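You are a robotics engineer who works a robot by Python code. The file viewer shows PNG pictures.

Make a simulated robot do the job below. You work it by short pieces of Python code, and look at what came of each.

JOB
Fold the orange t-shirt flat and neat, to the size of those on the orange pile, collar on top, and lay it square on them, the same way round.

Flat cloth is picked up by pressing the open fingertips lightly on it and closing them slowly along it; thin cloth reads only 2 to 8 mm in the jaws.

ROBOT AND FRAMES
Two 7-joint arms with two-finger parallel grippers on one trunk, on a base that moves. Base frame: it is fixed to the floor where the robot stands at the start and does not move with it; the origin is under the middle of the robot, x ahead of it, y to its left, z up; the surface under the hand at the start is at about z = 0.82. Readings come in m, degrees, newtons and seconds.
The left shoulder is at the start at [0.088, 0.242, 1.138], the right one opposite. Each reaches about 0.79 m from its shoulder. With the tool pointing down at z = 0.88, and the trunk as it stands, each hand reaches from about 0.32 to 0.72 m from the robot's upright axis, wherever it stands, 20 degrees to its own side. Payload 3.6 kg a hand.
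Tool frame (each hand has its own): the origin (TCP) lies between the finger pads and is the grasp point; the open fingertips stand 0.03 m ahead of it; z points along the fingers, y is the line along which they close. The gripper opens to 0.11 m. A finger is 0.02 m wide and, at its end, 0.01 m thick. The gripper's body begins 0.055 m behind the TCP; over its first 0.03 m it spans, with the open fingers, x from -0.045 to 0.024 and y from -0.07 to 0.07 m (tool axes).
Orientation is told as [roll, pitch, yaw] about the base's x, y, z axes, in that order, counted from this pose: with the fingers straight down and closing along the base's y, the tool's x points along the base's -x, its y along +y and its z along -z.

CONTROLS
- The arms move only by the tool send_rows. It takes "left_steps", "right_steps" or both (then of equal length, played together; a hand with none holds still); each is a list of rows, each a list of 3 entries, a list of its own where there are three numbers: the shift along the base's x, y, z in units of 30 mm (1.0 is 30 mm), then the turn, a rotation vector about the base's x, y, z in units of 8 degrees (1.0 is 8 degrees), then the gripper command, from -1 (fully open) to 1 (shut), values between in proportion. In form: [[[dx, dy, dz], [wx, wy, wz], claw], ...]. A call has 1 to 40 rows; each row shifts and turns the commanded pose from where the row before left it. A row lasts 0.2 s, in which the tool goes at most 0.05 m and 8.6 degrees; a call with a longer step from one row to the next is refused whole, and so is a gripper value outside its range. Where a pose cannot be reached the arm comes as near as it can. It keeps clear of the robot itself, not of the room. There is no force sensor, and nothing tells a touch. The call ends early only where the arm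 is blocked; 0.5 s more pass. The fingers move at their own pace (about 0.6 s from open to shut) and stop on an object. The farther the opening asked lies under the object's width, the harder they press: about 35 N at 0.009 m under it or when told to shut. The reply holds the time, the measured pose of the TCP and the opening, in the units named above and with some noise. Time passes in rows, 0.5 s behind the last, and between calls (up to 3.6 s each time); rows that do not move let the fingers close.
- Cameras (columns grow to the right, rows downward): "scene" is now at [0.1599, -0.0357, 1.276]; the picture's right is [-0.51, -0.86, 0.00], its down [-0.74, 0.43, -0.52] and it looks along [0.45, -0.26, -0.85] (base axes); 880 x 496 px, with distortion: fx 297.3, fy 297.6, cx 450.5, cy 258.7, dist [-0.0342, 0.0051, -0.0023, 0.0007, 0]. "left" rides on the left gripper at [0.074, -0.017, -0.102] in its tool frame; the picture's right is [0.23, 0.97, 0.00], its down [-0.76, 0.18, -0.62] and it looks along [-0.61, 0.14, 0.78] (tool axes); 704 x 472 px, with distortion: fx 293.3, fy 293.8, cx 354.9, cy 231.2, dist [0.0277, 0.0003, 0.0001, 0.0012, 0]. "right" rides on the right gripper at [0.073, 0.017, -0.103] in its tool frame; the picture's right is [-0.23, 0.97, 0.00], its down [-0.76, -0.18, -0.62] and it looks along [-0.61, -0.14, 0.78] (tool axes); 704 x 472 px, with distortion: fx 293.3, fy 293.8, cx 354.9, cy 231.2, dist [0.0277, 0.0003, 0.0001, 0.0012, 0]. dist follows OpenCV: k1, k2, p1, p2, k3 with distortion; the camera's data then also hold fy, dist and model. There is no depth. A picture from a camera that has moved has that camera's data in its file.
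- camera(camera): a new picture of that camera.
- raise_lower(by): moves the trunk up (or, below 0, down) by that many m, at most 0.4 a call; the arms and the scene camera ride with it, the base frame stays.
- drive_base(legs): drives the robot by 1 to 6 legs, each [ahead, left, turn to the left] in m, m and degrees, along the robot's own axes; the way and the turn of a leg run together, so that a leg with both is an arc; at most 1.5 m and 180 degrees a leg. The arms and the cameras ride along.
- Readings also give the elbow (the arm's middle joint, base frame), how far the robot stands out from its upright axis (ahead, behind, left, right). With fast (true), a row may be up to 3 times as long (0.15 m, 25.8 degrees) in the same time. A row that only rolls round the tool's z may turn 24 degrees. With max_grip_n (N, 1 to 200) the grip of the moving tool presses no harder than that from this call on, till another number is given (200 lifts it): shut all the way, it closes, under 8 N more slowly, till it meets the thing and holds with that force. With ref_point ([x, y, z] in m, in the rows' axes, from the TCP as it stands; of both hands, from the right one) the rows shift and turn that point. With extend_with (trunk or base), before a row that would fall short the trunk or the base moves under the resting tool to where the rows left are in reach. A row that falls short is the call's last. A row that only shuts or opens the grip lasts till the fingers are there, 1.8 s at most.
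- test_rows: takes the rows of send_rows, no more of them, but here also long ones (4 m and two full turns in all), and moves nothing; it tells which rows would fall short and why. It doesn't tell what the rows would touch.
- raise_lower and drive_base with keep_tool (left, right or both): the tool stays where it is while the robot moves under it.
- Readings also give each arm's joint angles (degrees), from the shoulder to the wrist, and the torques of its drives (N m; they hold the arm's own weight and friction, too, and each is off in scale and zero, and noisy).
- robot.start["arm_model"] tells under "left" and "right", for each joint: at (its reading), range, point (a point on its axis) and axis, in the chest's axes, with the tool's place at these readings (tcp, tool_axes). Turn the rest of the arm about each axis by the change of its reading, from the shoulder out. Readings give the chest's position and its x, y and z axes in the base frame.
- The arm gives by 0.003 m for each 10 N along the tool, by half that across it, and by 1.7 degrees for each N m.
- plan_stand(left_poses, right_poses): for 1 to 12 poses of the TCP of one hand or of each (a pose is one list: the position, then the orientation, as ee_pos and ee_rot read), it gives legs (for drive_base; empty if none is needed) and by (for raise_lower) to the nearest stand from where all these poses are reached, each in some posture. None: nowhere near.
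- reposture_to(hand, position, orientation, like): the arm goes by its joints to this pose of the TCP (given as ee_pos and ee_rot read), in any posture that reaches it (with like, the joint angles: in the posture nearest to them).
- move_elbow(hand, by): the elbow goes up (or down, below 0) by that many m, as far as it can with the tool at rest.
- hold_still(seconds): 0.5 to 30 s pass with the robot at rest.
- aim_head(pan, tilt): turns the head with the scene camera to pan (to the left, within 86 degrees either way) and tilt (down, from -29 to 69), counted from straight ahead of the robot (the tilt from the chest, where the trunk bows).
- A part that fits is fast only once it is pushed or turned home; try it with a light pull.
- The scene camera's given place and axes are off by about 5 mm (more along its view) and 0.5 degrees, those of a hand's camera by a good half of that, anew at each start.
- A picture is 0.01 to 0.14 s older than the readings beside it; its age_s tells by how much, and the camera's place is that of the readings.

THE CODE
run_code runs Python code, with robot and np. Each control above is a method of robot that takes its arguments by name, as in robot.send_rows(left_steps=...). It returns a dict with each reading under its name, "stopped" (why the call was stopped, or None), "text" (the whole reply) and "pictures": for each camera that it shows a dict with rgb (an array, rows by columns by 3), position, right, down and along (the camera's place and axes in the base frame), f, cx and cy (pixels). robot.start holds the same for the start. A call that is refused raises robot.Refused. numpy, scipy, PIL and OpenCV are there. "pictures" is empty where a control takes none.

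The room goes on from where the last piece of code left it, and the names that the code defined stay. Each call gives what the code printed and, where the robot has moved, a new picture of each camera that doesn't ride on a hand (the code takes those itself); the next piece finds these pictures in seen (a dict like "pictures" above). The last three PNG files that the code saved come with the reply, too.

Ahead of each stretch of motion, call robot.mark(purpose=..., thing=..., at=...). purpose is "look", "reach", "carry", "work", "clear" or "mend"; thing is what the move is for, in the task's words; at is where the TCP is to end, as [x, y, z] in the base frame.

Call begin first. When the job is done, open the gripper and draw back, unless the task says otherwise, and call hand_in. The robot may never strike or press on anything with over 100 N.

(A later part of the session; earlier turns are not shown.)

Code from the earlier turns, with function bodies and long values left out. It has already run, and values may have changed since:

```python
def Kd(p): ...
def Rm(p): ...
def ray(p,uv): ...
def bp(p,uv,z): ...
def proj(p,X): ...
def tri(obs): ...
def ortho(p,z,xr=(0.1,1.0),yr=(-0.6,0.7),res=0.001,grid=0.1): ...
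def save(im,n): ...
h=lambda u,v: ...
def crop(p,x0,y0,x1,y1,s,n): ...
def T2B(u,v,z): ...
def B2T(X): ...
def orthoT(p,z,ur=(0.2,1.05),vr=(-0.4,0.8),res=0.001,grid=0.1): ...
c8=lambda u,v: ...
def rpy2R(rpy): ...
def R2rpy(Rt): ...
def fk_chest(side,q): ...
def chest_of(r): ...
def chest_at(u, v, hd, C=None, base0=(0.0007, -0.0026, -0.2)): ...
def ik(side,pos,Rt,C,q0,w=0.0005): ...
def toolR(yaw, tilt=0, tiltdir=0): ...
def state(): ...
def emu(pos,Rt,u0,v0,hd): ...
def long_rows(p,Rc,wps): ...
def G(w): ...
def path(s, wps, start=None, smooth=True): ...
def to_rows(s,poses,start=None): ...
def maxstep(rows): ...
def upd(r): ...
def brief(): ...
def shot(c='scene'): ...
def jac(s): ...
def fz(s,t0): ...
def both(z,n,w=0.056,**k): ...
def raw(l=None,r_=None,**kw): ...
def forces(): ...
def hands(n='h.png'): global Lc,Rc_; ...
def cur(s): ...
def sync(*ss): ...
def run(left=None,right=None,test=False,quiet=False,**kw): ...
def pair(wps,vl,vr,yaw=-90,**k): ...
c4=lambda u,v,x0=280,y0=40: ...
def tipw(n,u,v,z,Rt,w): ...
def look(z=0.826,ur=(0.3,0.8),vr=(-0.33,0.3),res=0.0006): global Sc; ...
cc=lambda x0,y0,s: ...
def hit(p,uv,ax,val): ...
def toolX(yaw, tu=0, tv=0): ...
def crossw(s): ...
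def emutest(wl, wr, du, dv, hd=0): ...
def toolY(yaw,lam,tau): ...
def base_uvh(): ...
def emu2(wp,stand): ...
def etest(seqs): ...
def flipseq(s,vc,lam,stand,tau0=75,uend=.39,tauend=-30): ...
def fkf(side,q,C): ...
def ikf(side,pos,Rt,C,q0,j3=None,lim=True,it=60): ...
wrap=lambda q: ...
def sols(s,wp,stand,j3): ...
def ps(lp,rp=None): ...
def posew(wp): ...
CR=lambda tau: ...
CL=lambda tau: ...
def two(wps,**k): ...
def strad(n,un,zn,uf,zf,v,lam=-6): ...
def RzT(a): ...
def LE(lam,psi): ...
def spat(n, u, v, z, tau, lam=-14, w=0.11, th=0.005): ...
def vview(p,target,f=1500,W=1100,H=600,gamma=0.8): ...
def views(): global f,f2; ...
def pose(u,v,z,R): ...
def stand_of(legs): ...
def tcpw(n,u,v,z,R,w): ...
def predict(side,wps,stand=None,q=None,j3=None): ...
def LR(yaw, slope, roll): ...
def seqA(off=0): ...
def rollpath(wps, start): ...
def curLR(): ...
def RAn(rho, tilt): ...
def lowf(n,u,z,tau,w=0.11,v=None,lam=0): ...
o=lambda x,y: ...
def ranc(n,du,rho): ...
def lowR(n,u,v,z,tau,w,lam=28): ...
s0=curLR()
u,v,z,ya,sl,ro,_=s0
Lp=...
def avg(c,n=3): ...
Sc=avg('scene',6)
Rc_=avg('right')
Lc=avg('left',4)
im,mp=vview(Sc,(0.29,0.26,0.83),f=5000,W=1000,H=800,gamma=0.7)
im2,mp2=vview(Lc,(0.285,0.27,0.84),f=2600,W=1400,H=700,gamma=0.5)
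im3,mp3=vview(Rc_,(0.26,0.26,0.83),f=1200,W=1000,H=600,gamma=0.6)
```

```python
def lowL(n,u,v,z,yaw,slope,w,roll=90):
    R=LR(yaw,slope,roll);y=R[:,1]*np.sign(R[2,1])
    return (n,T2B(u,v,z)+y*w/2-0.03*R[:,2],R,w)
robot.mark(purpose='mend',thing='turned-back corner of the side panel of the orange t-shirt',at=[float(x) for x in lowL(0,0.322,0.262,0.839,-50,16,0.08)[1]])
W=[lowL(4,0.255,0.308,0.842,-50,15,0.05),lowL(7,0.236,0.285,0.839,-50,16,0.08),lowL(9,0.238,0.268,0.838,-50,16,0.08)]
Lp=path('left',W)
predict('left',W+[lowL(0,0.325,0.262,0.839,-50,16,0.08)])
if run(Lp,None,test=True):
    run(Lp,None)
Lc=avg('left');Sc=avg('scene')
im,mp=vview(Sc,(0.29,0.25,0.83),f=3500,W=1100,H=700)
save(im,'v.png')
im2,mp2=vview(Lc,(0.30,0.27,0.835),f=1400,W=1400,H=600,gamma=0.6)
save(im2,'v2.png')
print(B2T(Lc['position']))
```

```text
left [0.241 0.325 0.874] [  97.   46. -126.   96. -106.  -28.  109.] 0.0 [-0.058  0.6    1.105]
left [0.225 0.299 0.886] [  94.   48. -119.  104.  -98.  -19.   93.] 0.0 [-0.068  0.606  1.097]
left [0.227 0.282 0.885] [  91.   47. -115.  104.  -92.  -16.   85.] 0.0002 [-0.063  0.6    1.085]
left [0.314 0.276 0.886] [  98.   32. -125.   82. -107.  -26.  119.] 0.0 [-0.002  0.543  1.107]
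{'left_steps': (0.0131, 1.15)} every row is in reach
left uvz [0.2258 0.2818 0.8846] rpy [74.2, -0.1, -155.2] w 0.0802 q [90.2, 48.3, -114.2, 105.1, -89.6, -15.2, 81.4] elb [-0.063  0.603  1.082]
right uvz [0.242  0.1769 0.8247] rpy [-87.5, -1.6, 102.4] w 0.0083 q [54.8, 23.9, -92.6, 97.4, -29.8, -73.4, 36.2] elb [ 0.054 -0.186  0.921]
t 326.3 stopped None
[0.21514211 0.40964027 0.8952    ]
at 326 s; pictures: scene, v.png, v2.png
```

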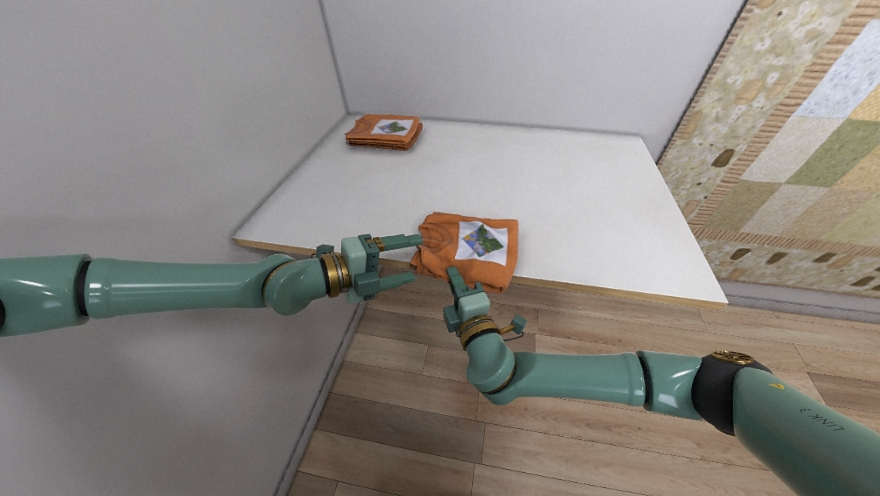

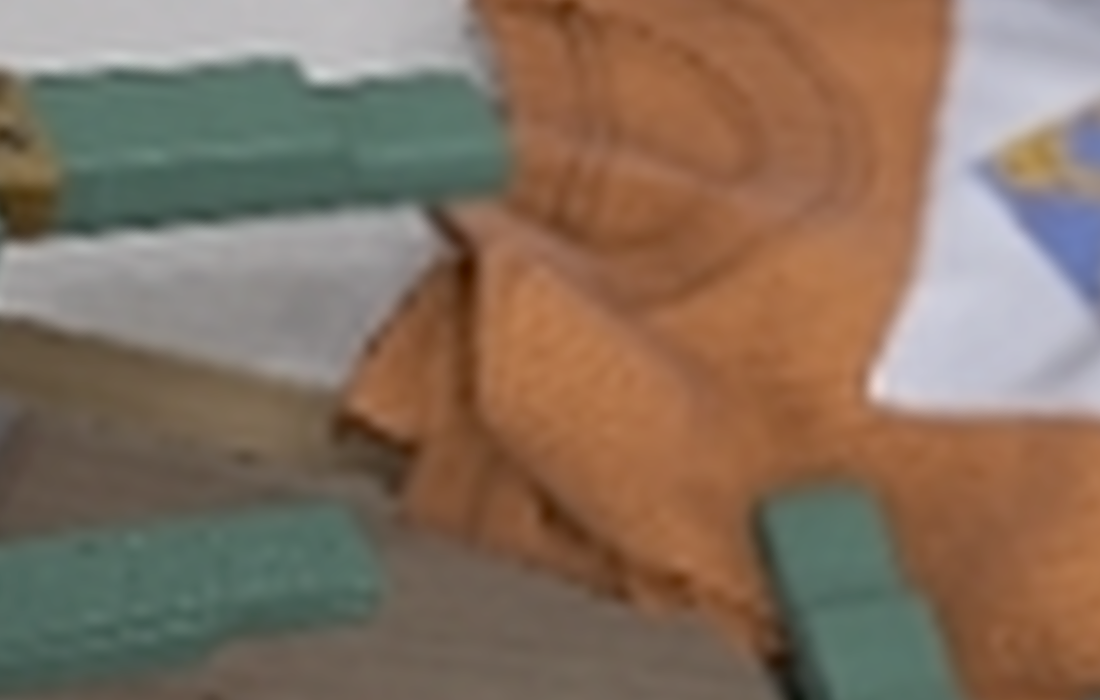

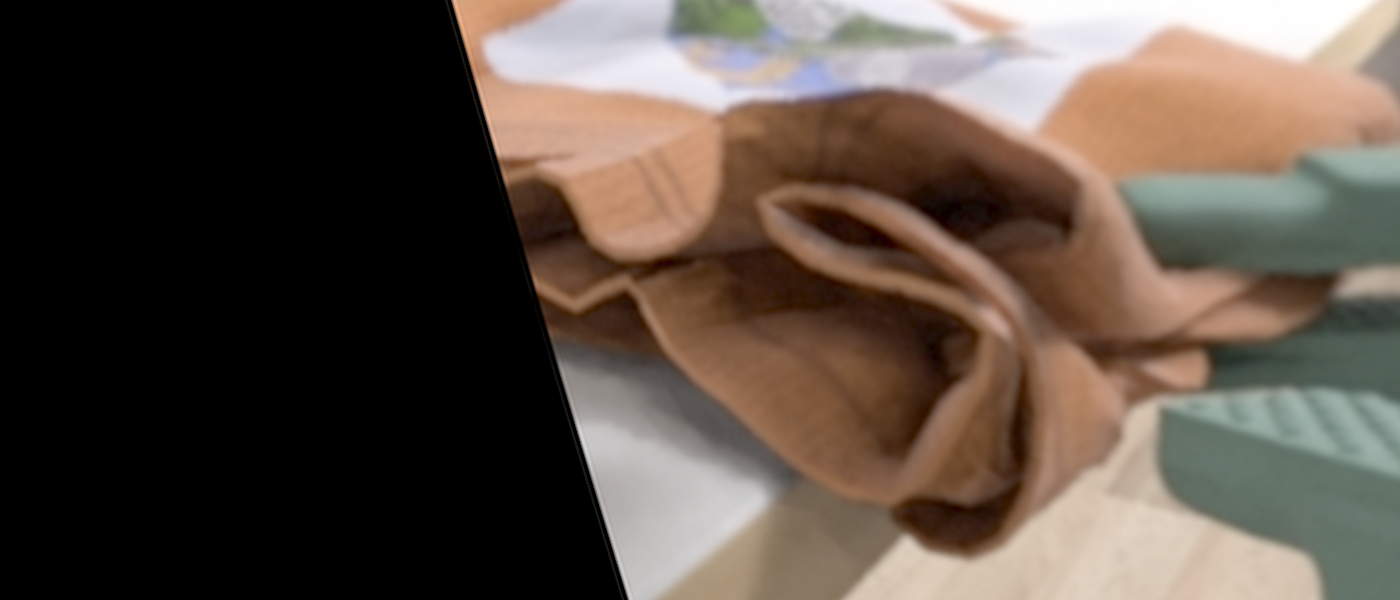

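```python
pts={'corner':((762,203),(448,262)),'bulge':((1000,320),(340,415)),'nose':((1000,540),(400,505)),'upnose':((1080,185),(485,420)),'coltip':((722,118),(432,210))}
for k,(b,a) in pts.items():
    X,e=tri([(Sc,mp(*a)),(Lc,mp2(*b))]);print(k,B2T(X).round(3),e)
for b in [(640,262),(560,175),(630,283),(575,308),(890,92),(900,505)]:
    print(b,hit(Lc,mp2(*b),1,0.266).round(3))
print('finger corner',hit(Lc,mp2(1162,405),2,0.838).round(3))
```

```text
corner [0.291 0.269 0.848] [np.float64(0.0012), np.float64(0.0012)]
bulge [0.258 0.277 0.842] [np.float64(0.0019), np.float64(0.0019)]
nose [0.26  0.269 0.813] [np.float64(0.0009), np.float64(0.0009)]
upnose [0.257 0.251 0.85 ] [np.float64(0.0024), np.float64(0.0024)]
coltip [0.294 0.273 0.858] [np.float64(0.0019), np.float64(0.0019)]
(640, 262) [0.312 0.266 0.837]
(560, 175) [0.324 0.266 0.847]
(630, 283) [0.313 0.266 0.834]
(575, 308) [0.322 0.266 0.828]
(890, 92) [0.278 0.266 0.863]
(900, 505) [0.274 0.266 0.812]
finger corner [0.242 0.279 0.838]
at 326 s; pictures: none, as the robot has not moved
```

```python
robot.mark(purpose='mend',thing='standing side panel of the orange t-shirt',at=[float(x) for x in lowL(0,0.285,0.262,0.838,-50,16,0.08)[1]])
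W=[lowL(2,0.248,0.263,0.838,-50,16,0.08),lowL(9,0.285,0.262,0.838,-50,16,0.08)]
Lp=path('left',W)
run(Lp,None)
Lc=avg('left');Sc=avg('scene')
im,mp=vview(Sc,(0.29,0.25,0.83),f=3500,W=1100,H=700)
save(im,'v.png')
im2,mp2=vview(Lc,(0.32,0.27,0.835),f=1300,W=1400,H=600,gamma=0.6)
save(im2,'v2.png')
print(B2T(Lc['position']))
```

```text
left uvz [0.2727 0.2762 0.8855] rpy [74.2, -0.2, -155.3] w 0.0802 q [94.9, 40.2, -119.1, 94.1, -100.2, -19.4, 101.0] elb [-0.028  0.575  1.095]
right uvz [0.242  0.177  0.8247] rpy [-87.5, -1.6, 102.4] w 0.0083 q [54.8, 23.9, -92.6, 97.4, -29.8, -73.4, 36.2] elb [ 0.054 -0.186  0.921]
t 328.4 stopped None
[0.26185046 0.40425044 0.8955    ]
at 328 s; pictures: scene, v.png, v2.png
```

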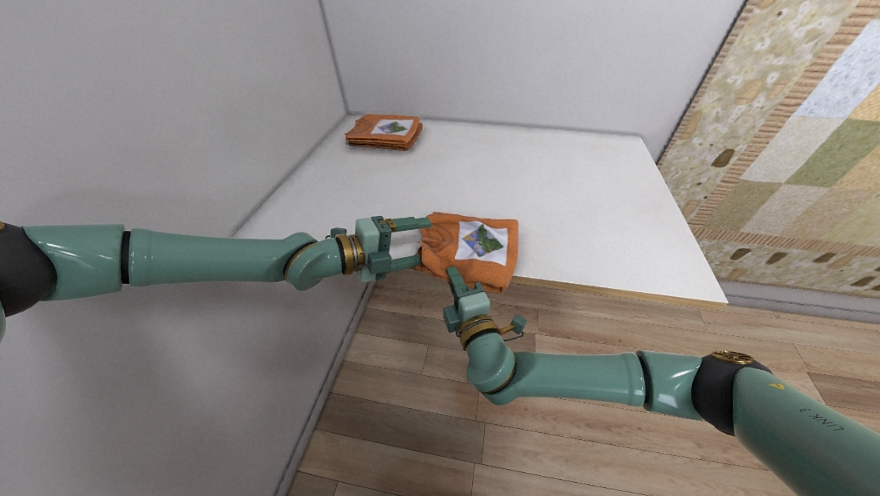

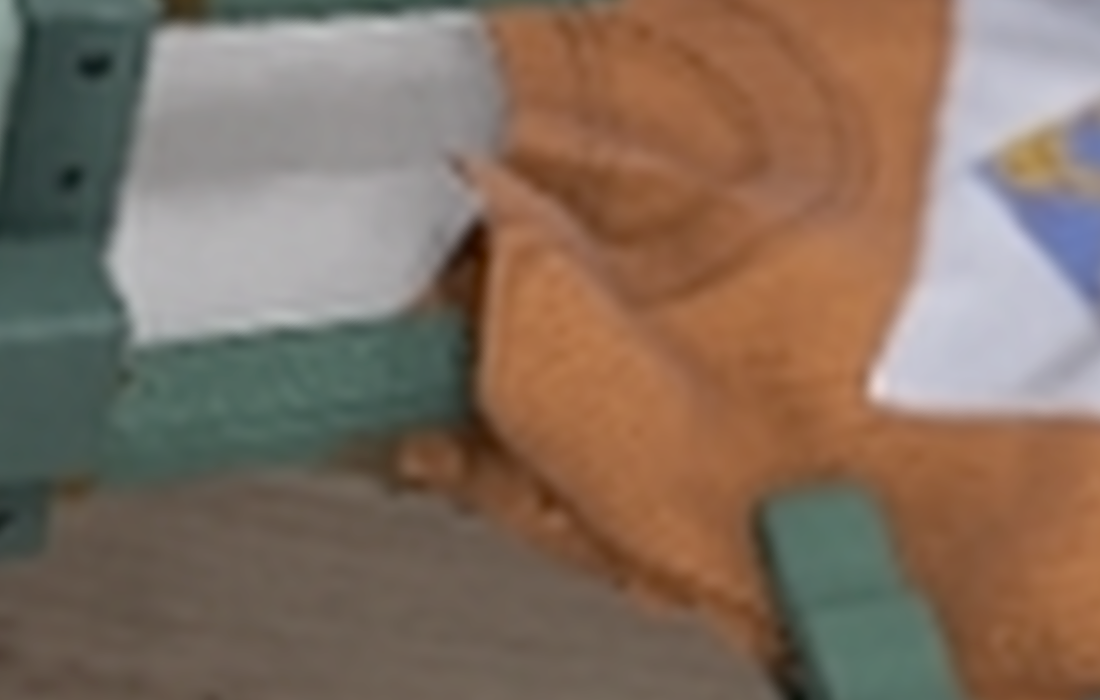

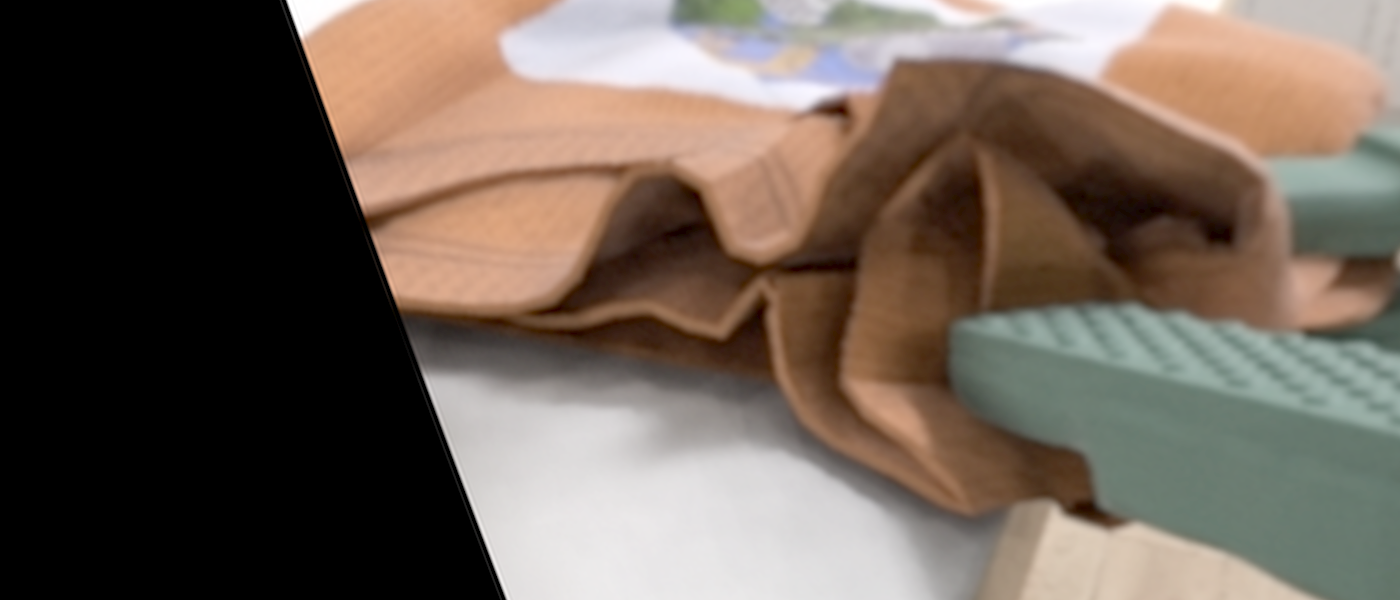

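```python
W=[lowL(3,0.291,0.259,0.848,-50,16,0.08),lowL(6,0.303,0.257,0.850,-50,16,0.08),lowL(10,0.316,0.257,0.842,-50,16,0.08)]
Lp=path('left',W)
run(Lp,None)
def see(t=(0.33,0.27,0.835),f=1300):
    global Lc,Sc,mp,mp2
    Lc=avg('left');Sc=avg('scene')
    im,mp=vview(Sc,(0.30,0.22,0.83),f=2800,W=1100,H=700)
    save(im,'v.png')
    im2,mp2=vview(Lc,t,f=f,W=1400,H=600,gamma=0.6)
    save(im2,'v2.png')
    print(B2T(Lc['position']))
see()
```

```text
left uvz [0.3038 0.2712 0.8895] rpy [74.2, -0.1, -155.4] w 0.0802 q [97.7, 34.4, -122.7, 86.4, -103.9, -22.9, 111.9] elb [-0.005  0.554  1.105]
right uvz [0.242  0.177  0.8248] rpy [-87.5, -1.6, 102.4] w 0.0083 q [54.8, 23.9, -92.6, 97.4, -29.8, -73.4, 36.2] elb [ 0.054 -0.186  0.921]
t 330.7 stopped None
[0.29328801 0.39932192 0.8995    ]
at 331 s; pictures: scene, v.png, v2.png
```

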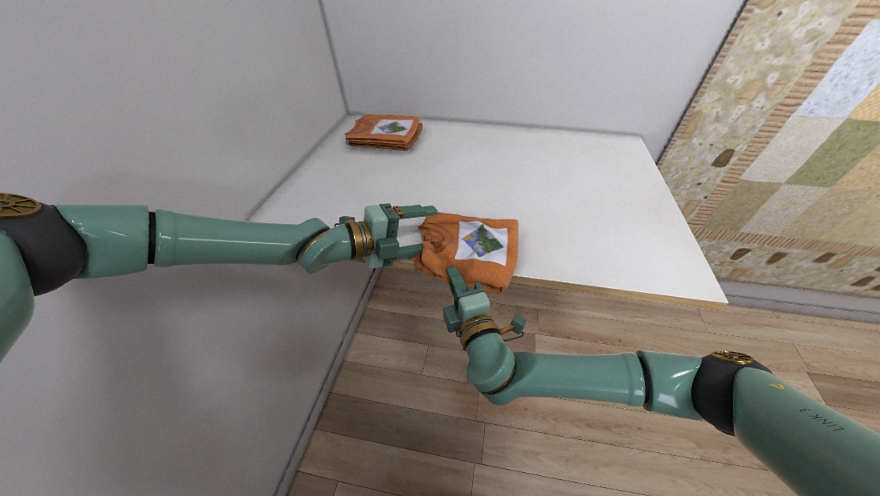

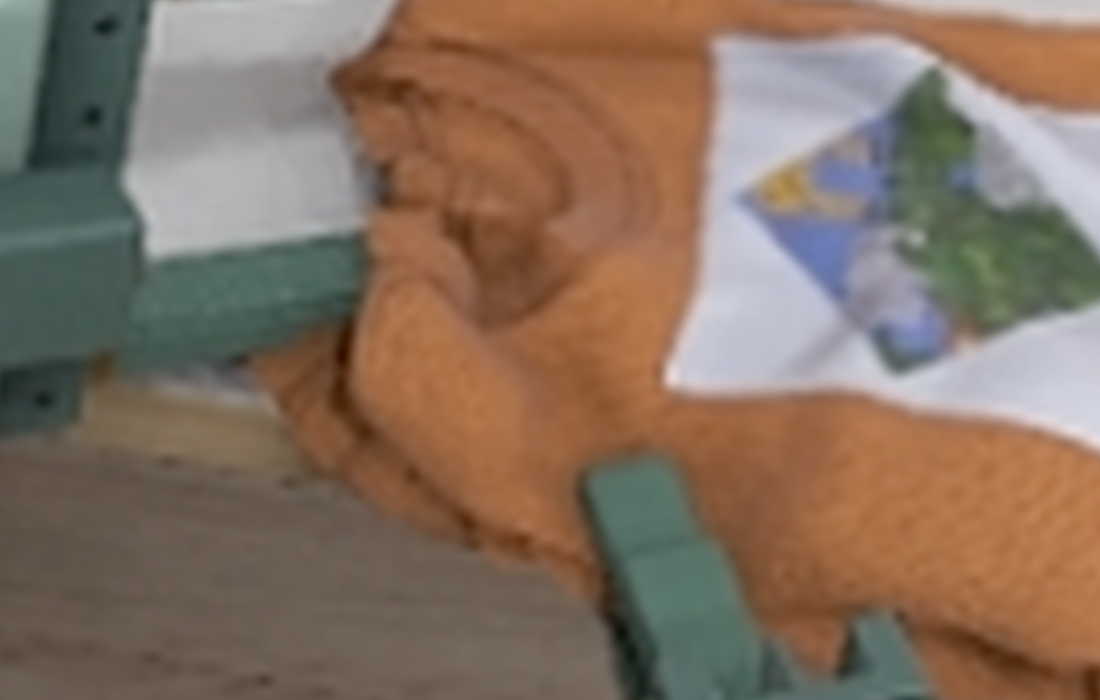

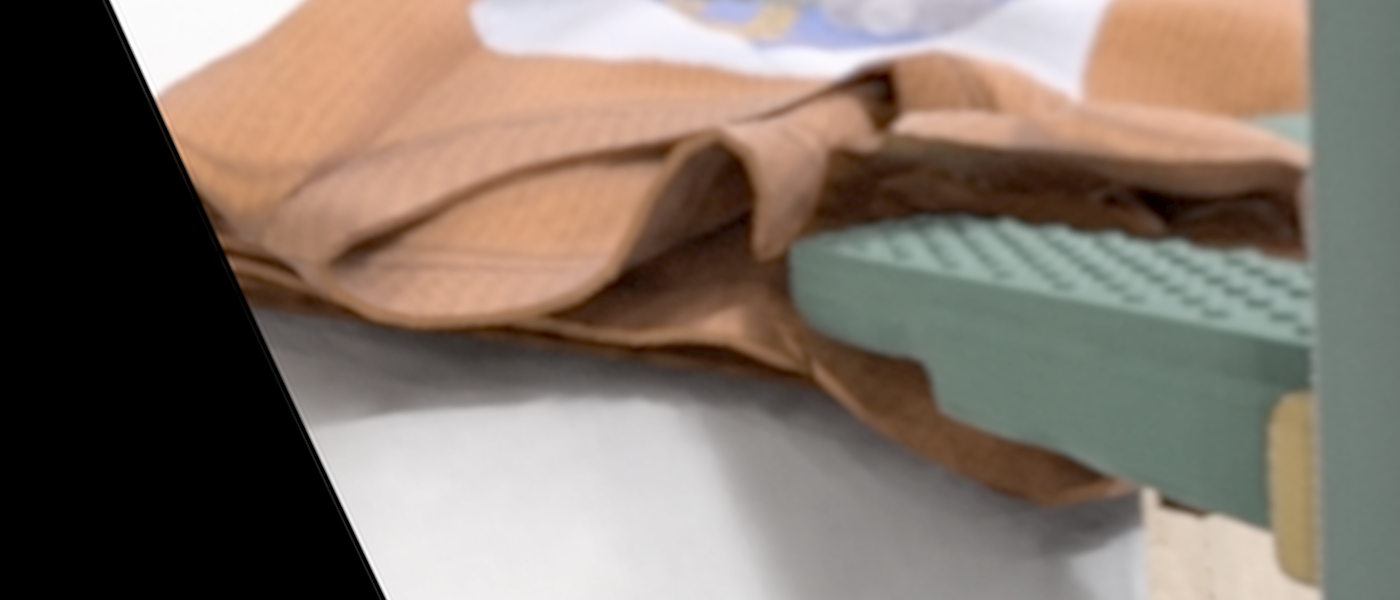

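```python
Lc=avg('left',6)
im2,mp2=vview(Lc,(0.315,0.265,0.836),f=2400,W=1400,H=750,gamma=0.45)
save(im2,'v2.png')
for b in [(200,450),(500,480),(560,200),(450,50),(1050,720)]:
    print(b,hit(Lc,mp2(*b),1,0.268).round(3))
Sc=avg('scene',6)
save(orthoT(Sc,0.835,(0.2,0.47),(0.03,0.34),0.0004,0.05),'os.png')
```

```text
(200, 450) [0.347 0.268 0.83 ]
(500, 480) [0.327 0.268 0.829]
(560, 200) [0.323 0.268 0.848]
(450, 50) [0.329 0.268 0.857]
(1050, 720) [0.292 0.268 0.815]
at 331 s; pictures: v2.png, os.png
```

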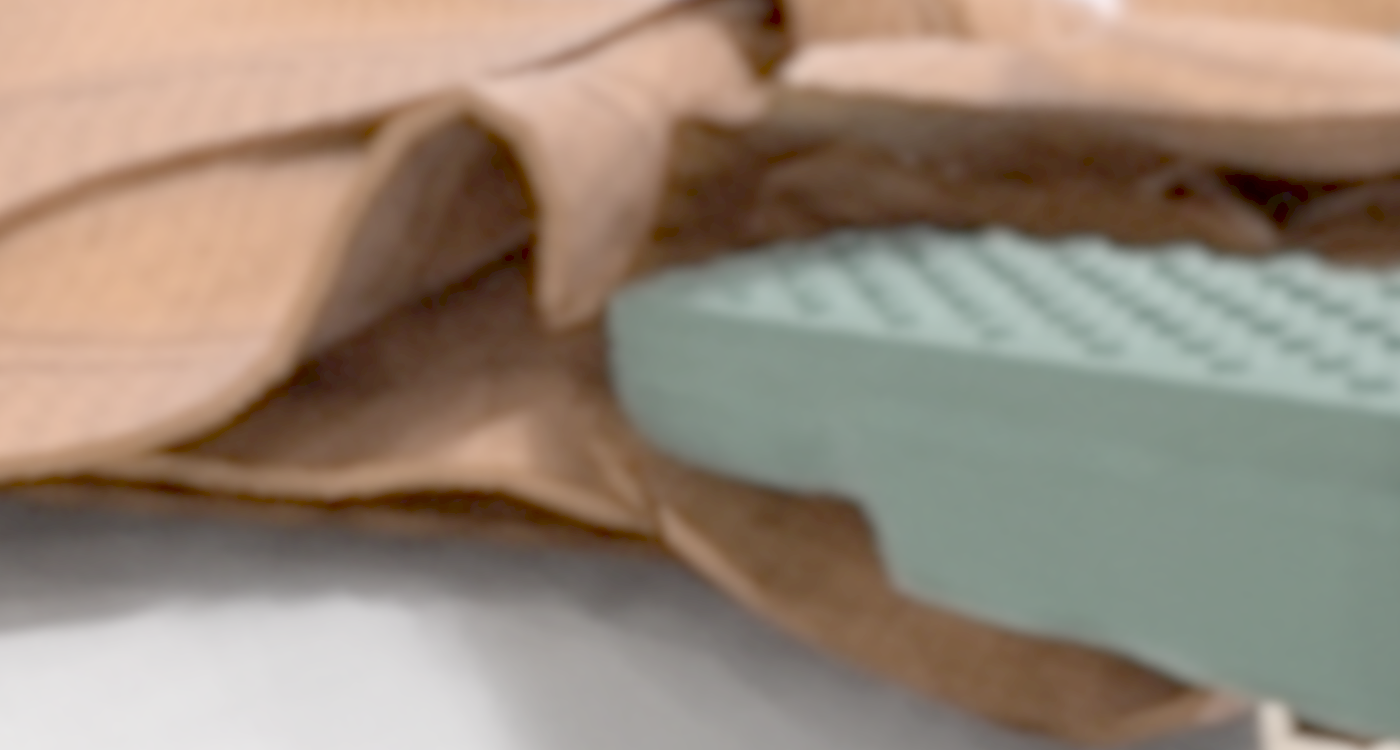

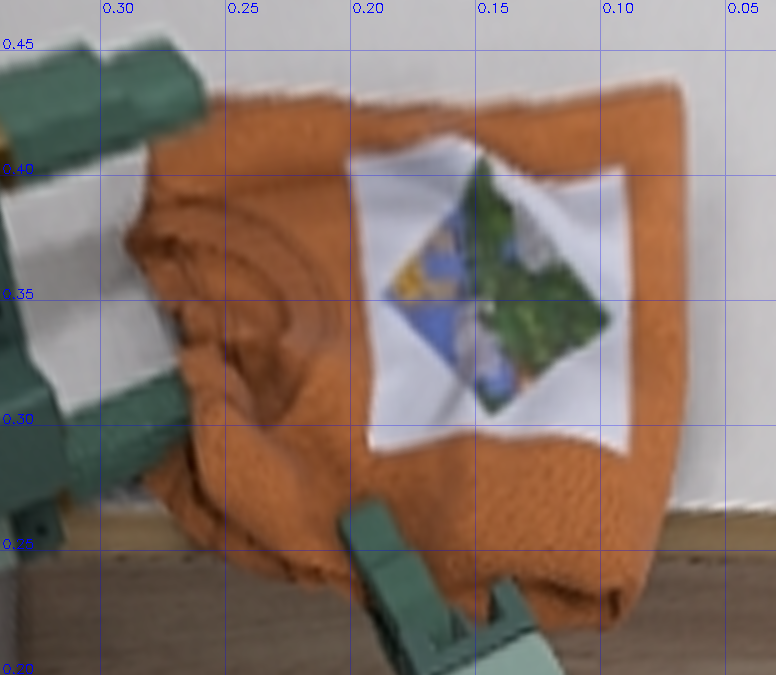

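```python
robot.mark(purpose='clear',thing='side panel of the orange t-shirt',at=[float(x) for x in lowL(0,0.31,0.305,0.85,-50,16,0.08)[1]])
W=[lowL(5,0.320,0.280,0.842,-50,16,0.08),lowL(8,0.312,0.303,0.852,-50,16,0.08)]
Lp=path('left',W)
run(Lp,None)
see((0.32,0.27,0.835),1500)
save(orthoT(Sc,0.835,(0.2,0.47),(0.03,0.34),0.0004,0.05),'os.png')
```

```text
left uvz [0.2997 0.3178 0.8987] rpy [74.2, -0.1, -155.4] w 0.0802 q [102.9, 38.1, -129.5, 86.4, -109.5, -29.4, 123.0] elb [-0.018  0.57   1.127]
right uvz [0.242  0.177  0.8247] rpy [-87.5, -1.6, 102.4] w 0.0083 q [54.8, 23.9, -92.6, 97.4, -29.8, -73.4, 36.2] elb [ 0.054 -0.186  0.921]
t 332.7 stopped None
[0.28907442 0.44587442 0.9093    ]
at 333 s; pictures: scene, v.png, v2.png, os.png
```

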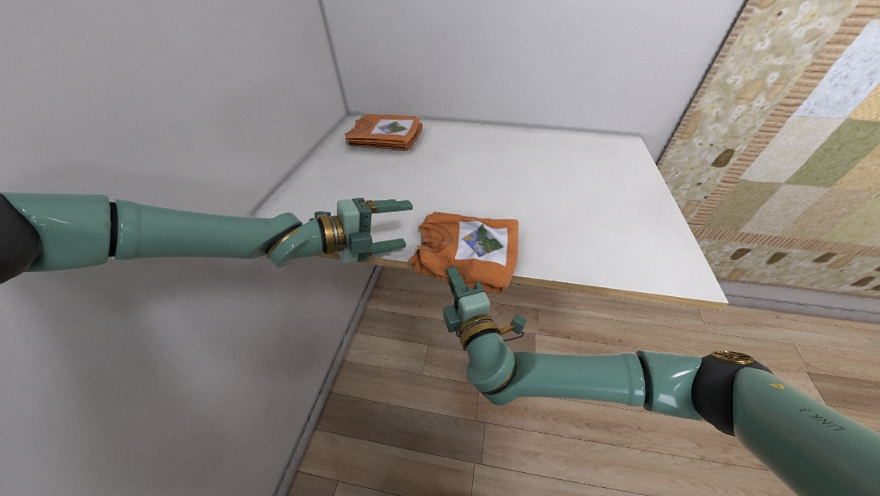

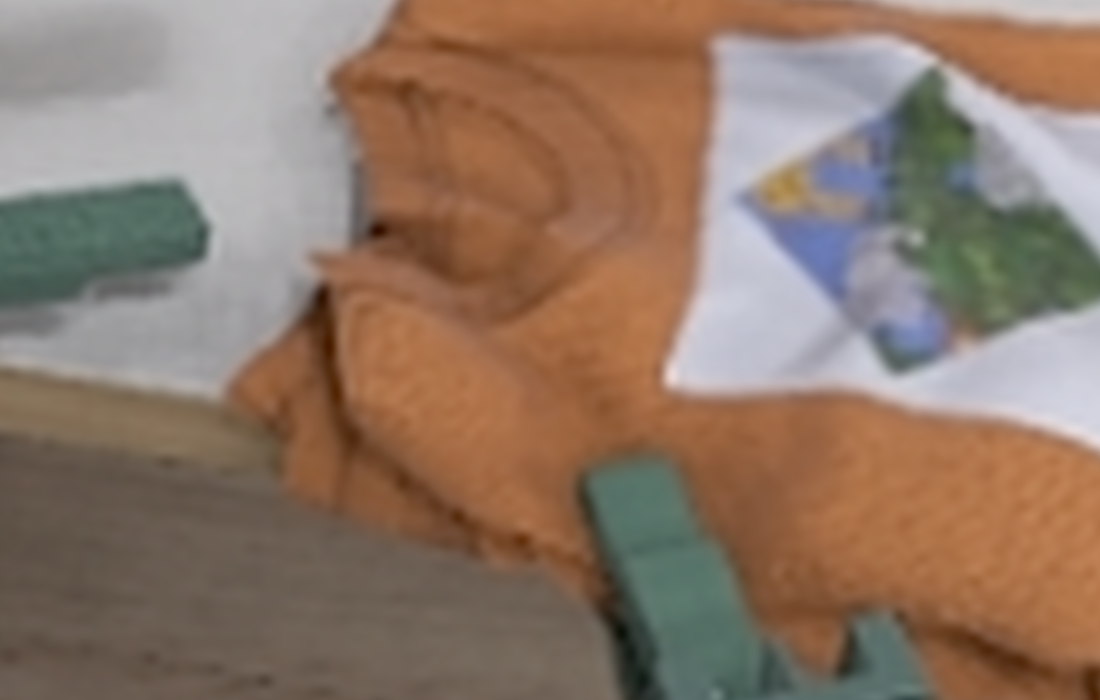

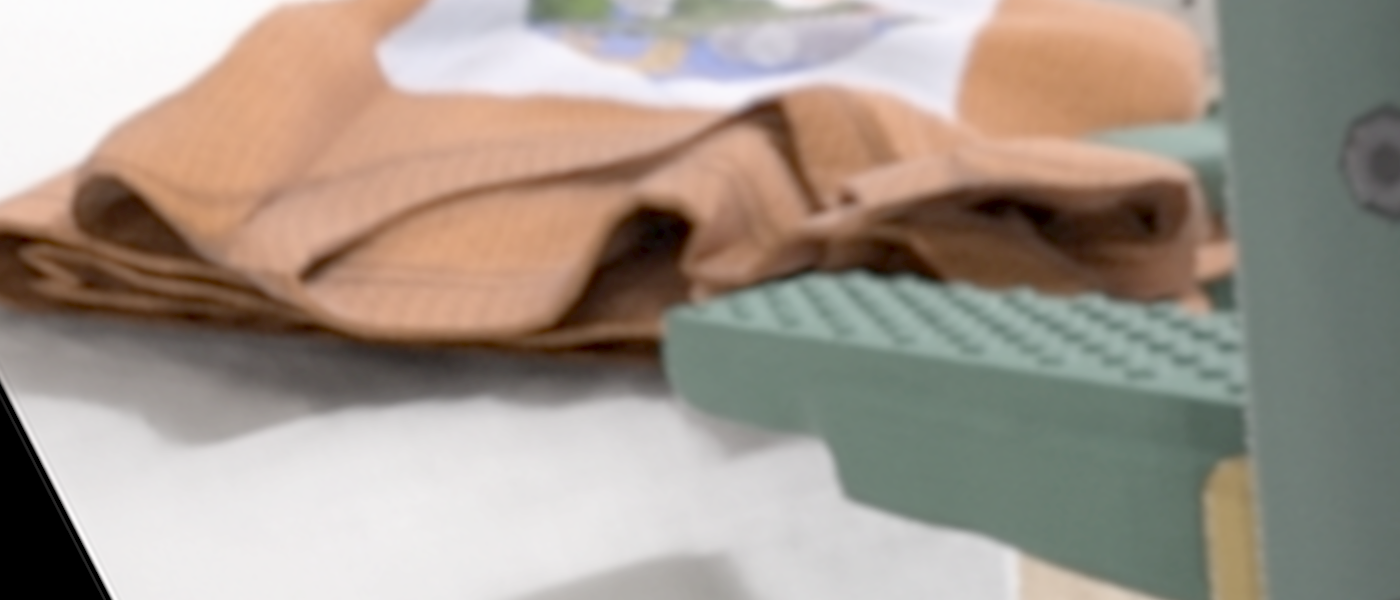

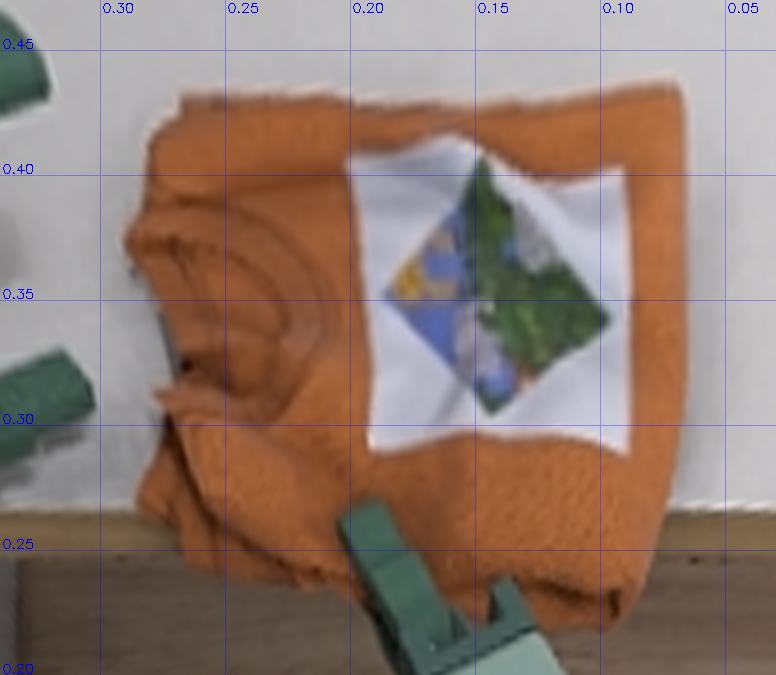

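```python
robot.mark(purpose='work',thing='folded orange t-shirt: draw it out over the table edge and smooth the collar',at=[float(x) for x in lowR(0,0.220,0.191,0.830,86,0.0)[1]])
W=[lowL(2,0.308,0.295,0.870,-50,18,0.08),lowL(5,0.304,0.252,0.871,-50,20,0.08),lowL(8,0.308,0.248,0.848,-50,20,0.08),lowL(12,0.312,0.248,0.846,-50,20,0.08),lowL(19,0.314,0.248,0.844,-50,20,0.08),lowL(22,0.305,0.262,0.878,-48,18,0.08)]
Lp=path('left',W)
WR=[lowR(8,0.269,0.191,0.818,86,0.0),lowR(11,0.258,0.191,0.824,86,0.0),lowR(19,0.220,0.191,0.830,86,0.0),lowR(22,0.220,0.191,0.830,86,0.0)]
Rp=path('right',WR)
if run(Lp,Rp,test=True):
    run(Lp,Rp)
see((0.29,0.27,0.835),1200)
save(orthoT(Sc,0.835,(0.15,0.42),(0.03,0.34),0.0004,0.05),'os.png')
```

```text
{'left_steps': (0.0192, 1.23), 'right_steps': (0.0064, 0.0)} every row is in reach
left uvz [0.294  0.2747 0.9258] rpy [71.9, 0.1, -153.4] w 0.0802 q [99.2, 40.2, -115.8, 95.2, -99.6, -10.1, 99.9] elb [-0.025  0.575  1.117]
right uvz [0.1942 0.1771 0.8323] rpy [-86.4, -1.8, 102.5] w 0.008 q [50.7, 24.8, -92.8, 106.1, -27.7, -80.4, 32.4] elb [ 0.039 -0.194  0.909]
t 338.3 stopped None
[0.27952052 0.40185689 0.9402    ]
at 338 s; pictures: scene, v.png, v2.png, os.png
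```

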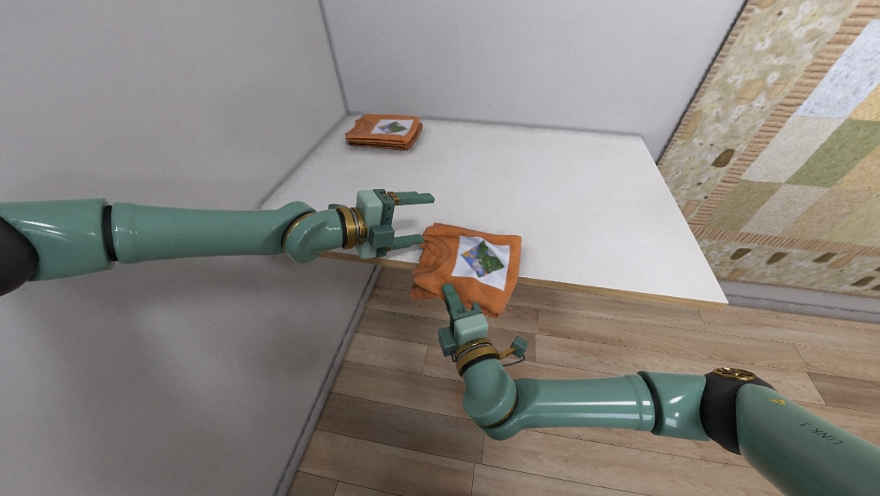

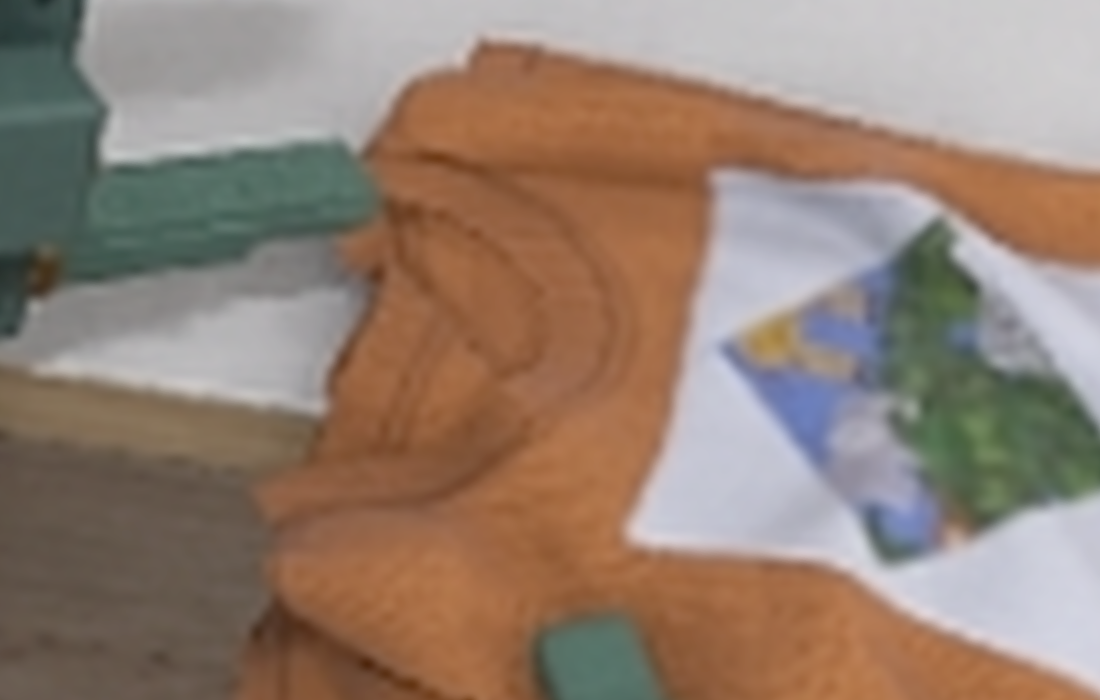

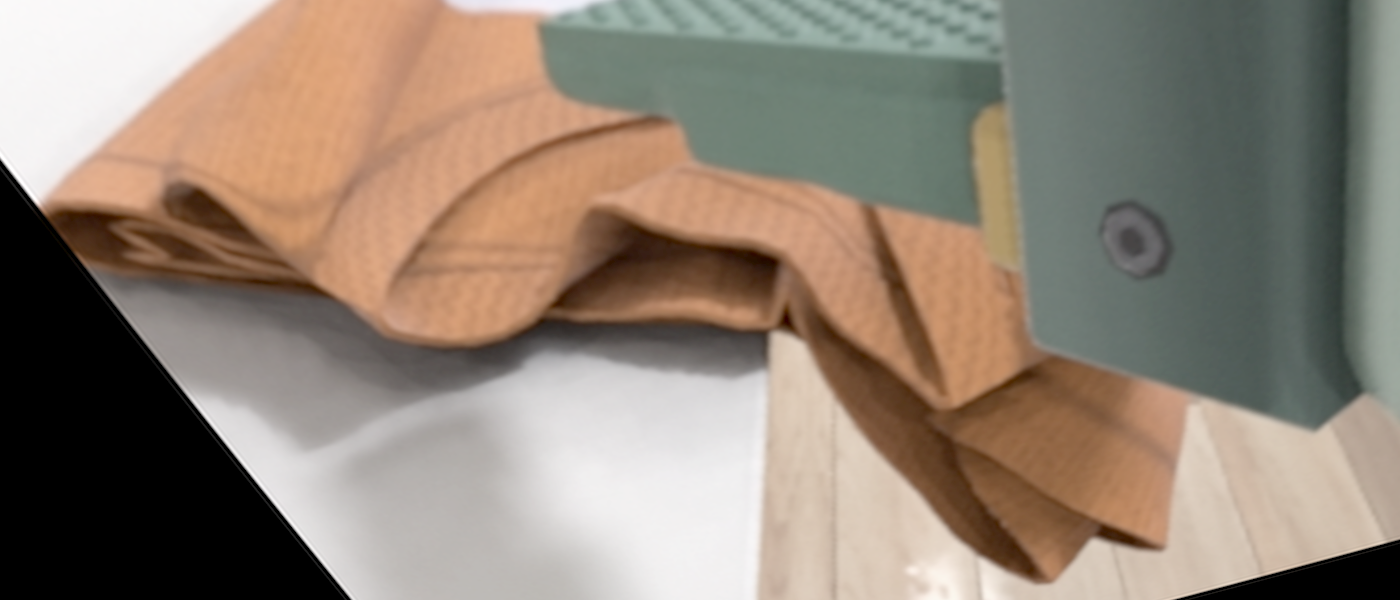

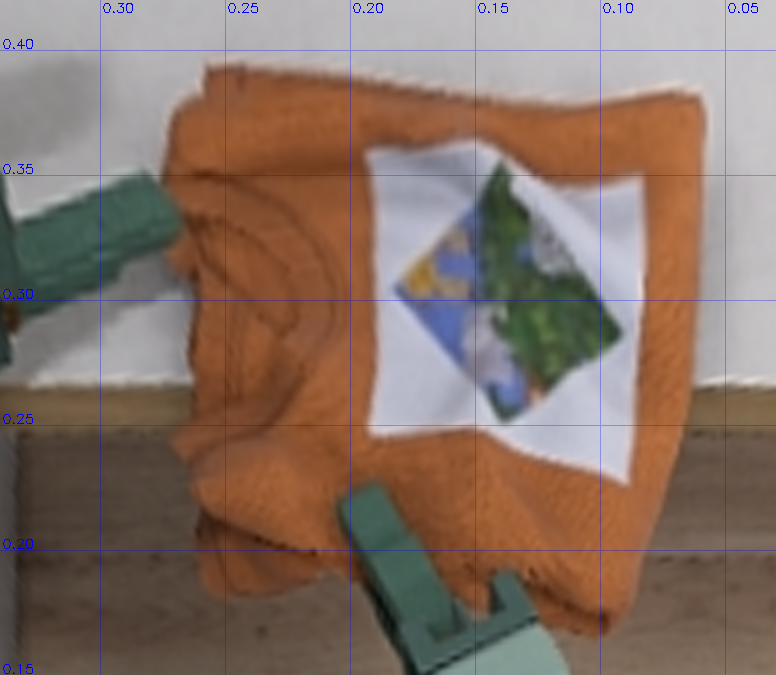

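```python
def opx(u,v,z=0.835): return proj(Sc,T2B(u,v,z)[None])[0]
for a in [(0.183,0.257),(0.19,0.26),(0.21,0.262),(0.243,0.272),(0.225,0.263)]:
    for b in [(1160,548),(1045,580),(1100,525),(945,407),(1030,360),(1188,405)]:
        X,e=tri([(Sc,opx(*a)),(Lc,mp2(*b))])
        if max(e)<0.004: print(a,b,B2T(X).round(3),np.round(e,4))
for b in [(1160,548),(1045,580),(945,407),(790,310),(790,260),(600,205),(50,205)]:
    print(b,hit(Lc,mp2(*b),1,0.265).round(3))
print([ (j['range']) for j in robot.start['arm_model']['left']['joints']] if 'joints' in robot.start['arm_model']['left'] else robot.start['arm_model']['left'].keys())
Rc_=avg('right')
im3,mp3=vview(Rc_,(0.22,0.16,0.82),f=600,W=1200,H=600,gamma=0.6)
save(im3,'v3.png')
im,mp=vview(Sc,(0.25,0.18,0.82),f=2400,W=1100,H=800)
save(im,'v.png')
```

```text
(0.183, 0.257) (1160, 548) [0.215 0.27  0.787] [0.0008 0.0008]
(0.19, 0.26) (1160, 548) [0.218 0.273 0.792] [0.0008 0.0008]
(0.19, 0.26) (1045, 580) [0.23  0.274 0.78 ] [0.0035 0.0035]
(0.19, 0.26) (1100, 525) [0.223 0.271 0.791] [0.0035 0.0035]
(0.21, 0.262) (1045, 580) [0.238 0.277 0.791] [0.0036 0.0036]
(0.21, 0.262) (1100, 525) [0.231 0.274 0.801] [0.0035 0.0035]
(0.21, 0.262) (1188, 405) [0.22  0.267 0.819] [0.0017 0.0017]
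(0.243, 0.272) (945, 407) [0.254 0.276 0.822] [0.0007 0.0007]
(0.243, 0.272) (1030, 360) [0.245 0.274 0.831] [0.0011 0.0011]
(0.225, 0.263) (1030, 360) [0.239 0.266 0.821] [0.0031 0.0031]
(1160, 548) [0.213 0.265 0.783]
(1045, 580) [0.23  0.265 0.773]
(945, 407) [0.253 0.265 0.812]
(790, 310) [0.277 0.265 0.83 ]
(790, 260) [0.278 0.265 0.839]
(600, 205) [0.304 0.265 0.847]
(50, 205) [0.385 0.265 0.843]
dict_keys(['at', 'range', 'point', 'axis', 'slides', 'tcp', 'tool_axes'])
at 338 s; pictures: v3.png, v.png
```

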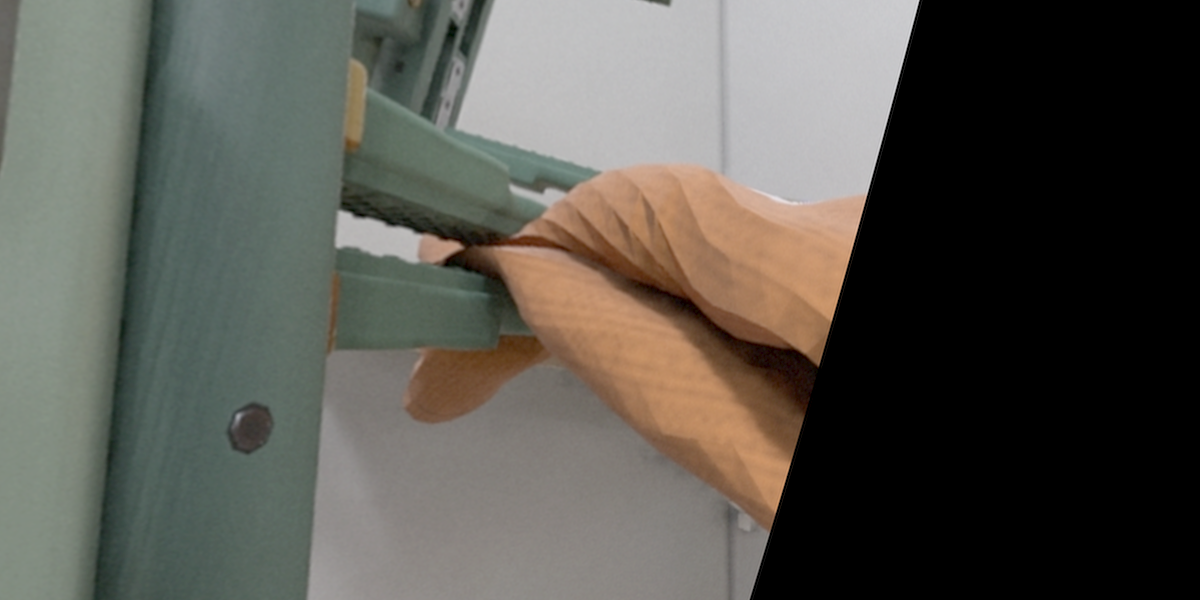

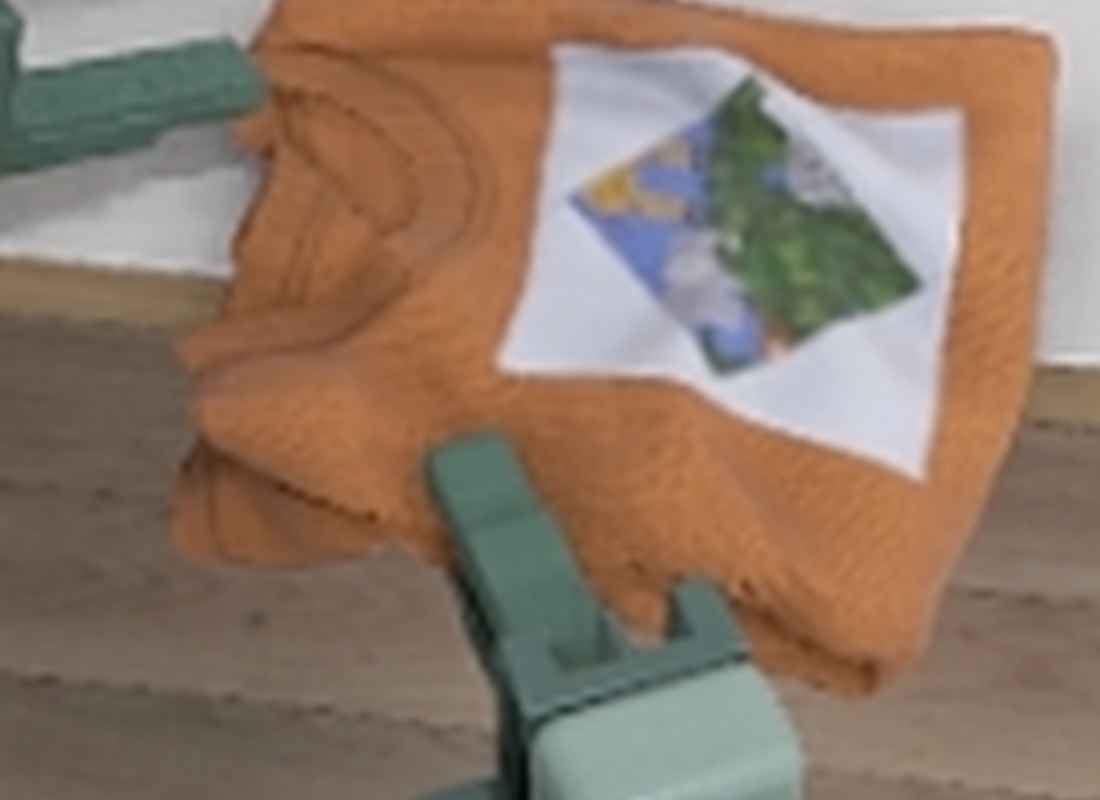

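```python
W=[lowL(4,0.262,0.305,0.874,-38,6,0.085),lowL(9,0.248,0.312,0.820,-15,-20,0.09),lowL(13,0.256,0.298,0.787,-3,-36,0.09),lowL(17,0.261,0.253,0.791,0,-38,0.09),lowL(19,0.267,0.251,0.804,0,-38,0.09)]
W2=[lowL(23,0.269,0.251,0.815,0,-18,0.07),lowL(27,0.269,0.251,0.818,0,1,0.045),lowL(32,0.268,0.251,0.818,0,1,0.006)]
predict('left',W+W2)
run(path('left',W+W2),None,test=True)
print(robot.start['arm_model']['left']['range'])
```

```text
left [0.242 0.321 0.919] [ 76.  54. -96. 107. -71. -19.  61.] 0.0 [-0.106  0.617  1.047]
left [0.206 0.323 0.852] [ 48.  41. -88.  94. -73. -71.  69.] 0.0 [-0.128  0.559  0.935]
left [0.205 0.301 0.806] [ 39.  20. -80.  65. -79. -96.  84.] 0.0002 [-0.121  0.459  0.872]
left [0.21  0.253 0.808] [ 38.  11. -79.  58. -79. -99.  81.] 0.0001 [-0.11   0.412  0.864]
left [0.216 0.251 0.821] [ 39.  12. -79.  61. -79. -97.  79.] 0.0 [-0.106  0.418  0.867]
left [0.23  0.251 0.839] [ 41.  22. -79.  87. -62. -77.  49.] 0.0 [-0.113  0.469  0.88 ]
left [0.239 0.251 0.841] [ 42.  25. -74. 100. -36. -69.  23.] 0.0001 [-0.113  0.487  0.889]
left [0.238 0.251 0.822] [ 41.  24. -75.  96. -39. -68.  27.] 0.0 [-0.116  0.482  0.885]
{'left_steps': (0.0236, 7.3)} every row is in reach
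[[-66.0, 170.0], [-23.0, 147.0], [-147.0, 147.0], [2.0, 144.0], [-164.0, 164.0], [-164.0, 164.0], [-172.0, 172.0]]
at 338 s; pictures: scene
```

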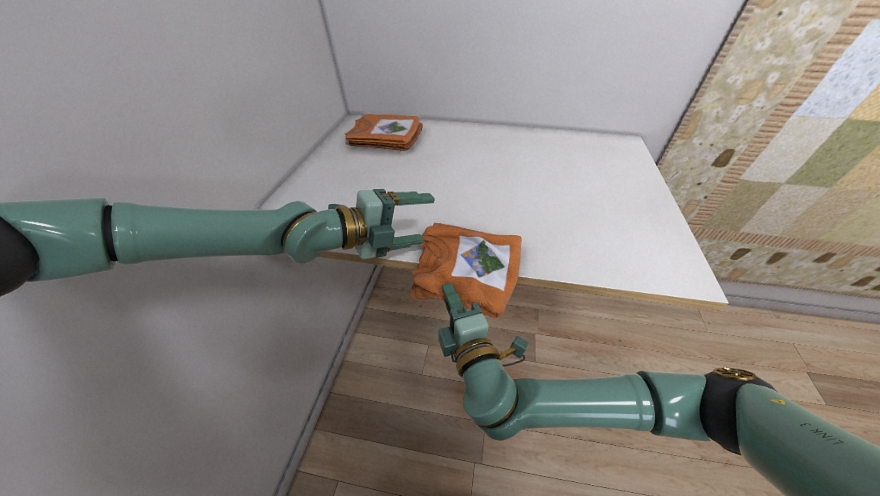

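```python
robot.mark(purpose='reach',thing='collar end of the folded orange t-shirt',at=[float(x) for x in W2[-1][1]])
run(path('left',W[:4]),None)
see((0.26,0.26,0.815),1100)
Rc_=avg('right')
im3,mp3=vview(Rc_,(0.22,0.22,0.81),f=700,W=1200,H=700,gamma=0.6)
save(im3,'v3.png')
```

```text
left uvz [0.2089 0.2537 0.8083] rpy [127.8, 0.2, -105.3] w 0.0892 q [40.3, 12.9, -83.8, 60.2, -72.9, -102.7, 81.0] elb [-0.099  0.421  0.868]
right uvz [0.1937 0.1773 0.8318] rpy [-86.4, -1.8, 102.5] w 0.008 q [50.6, 24.7, -92.9, 106.0, -27.7, -80.4, 32.4] elb [ 0.038 -0.194  0.909]
t 342.1 stopped None
[0.1381644  0.32910685 0.7313    ]
at 342 s; pictures: scene, v.png, v2.png, v3.png
```

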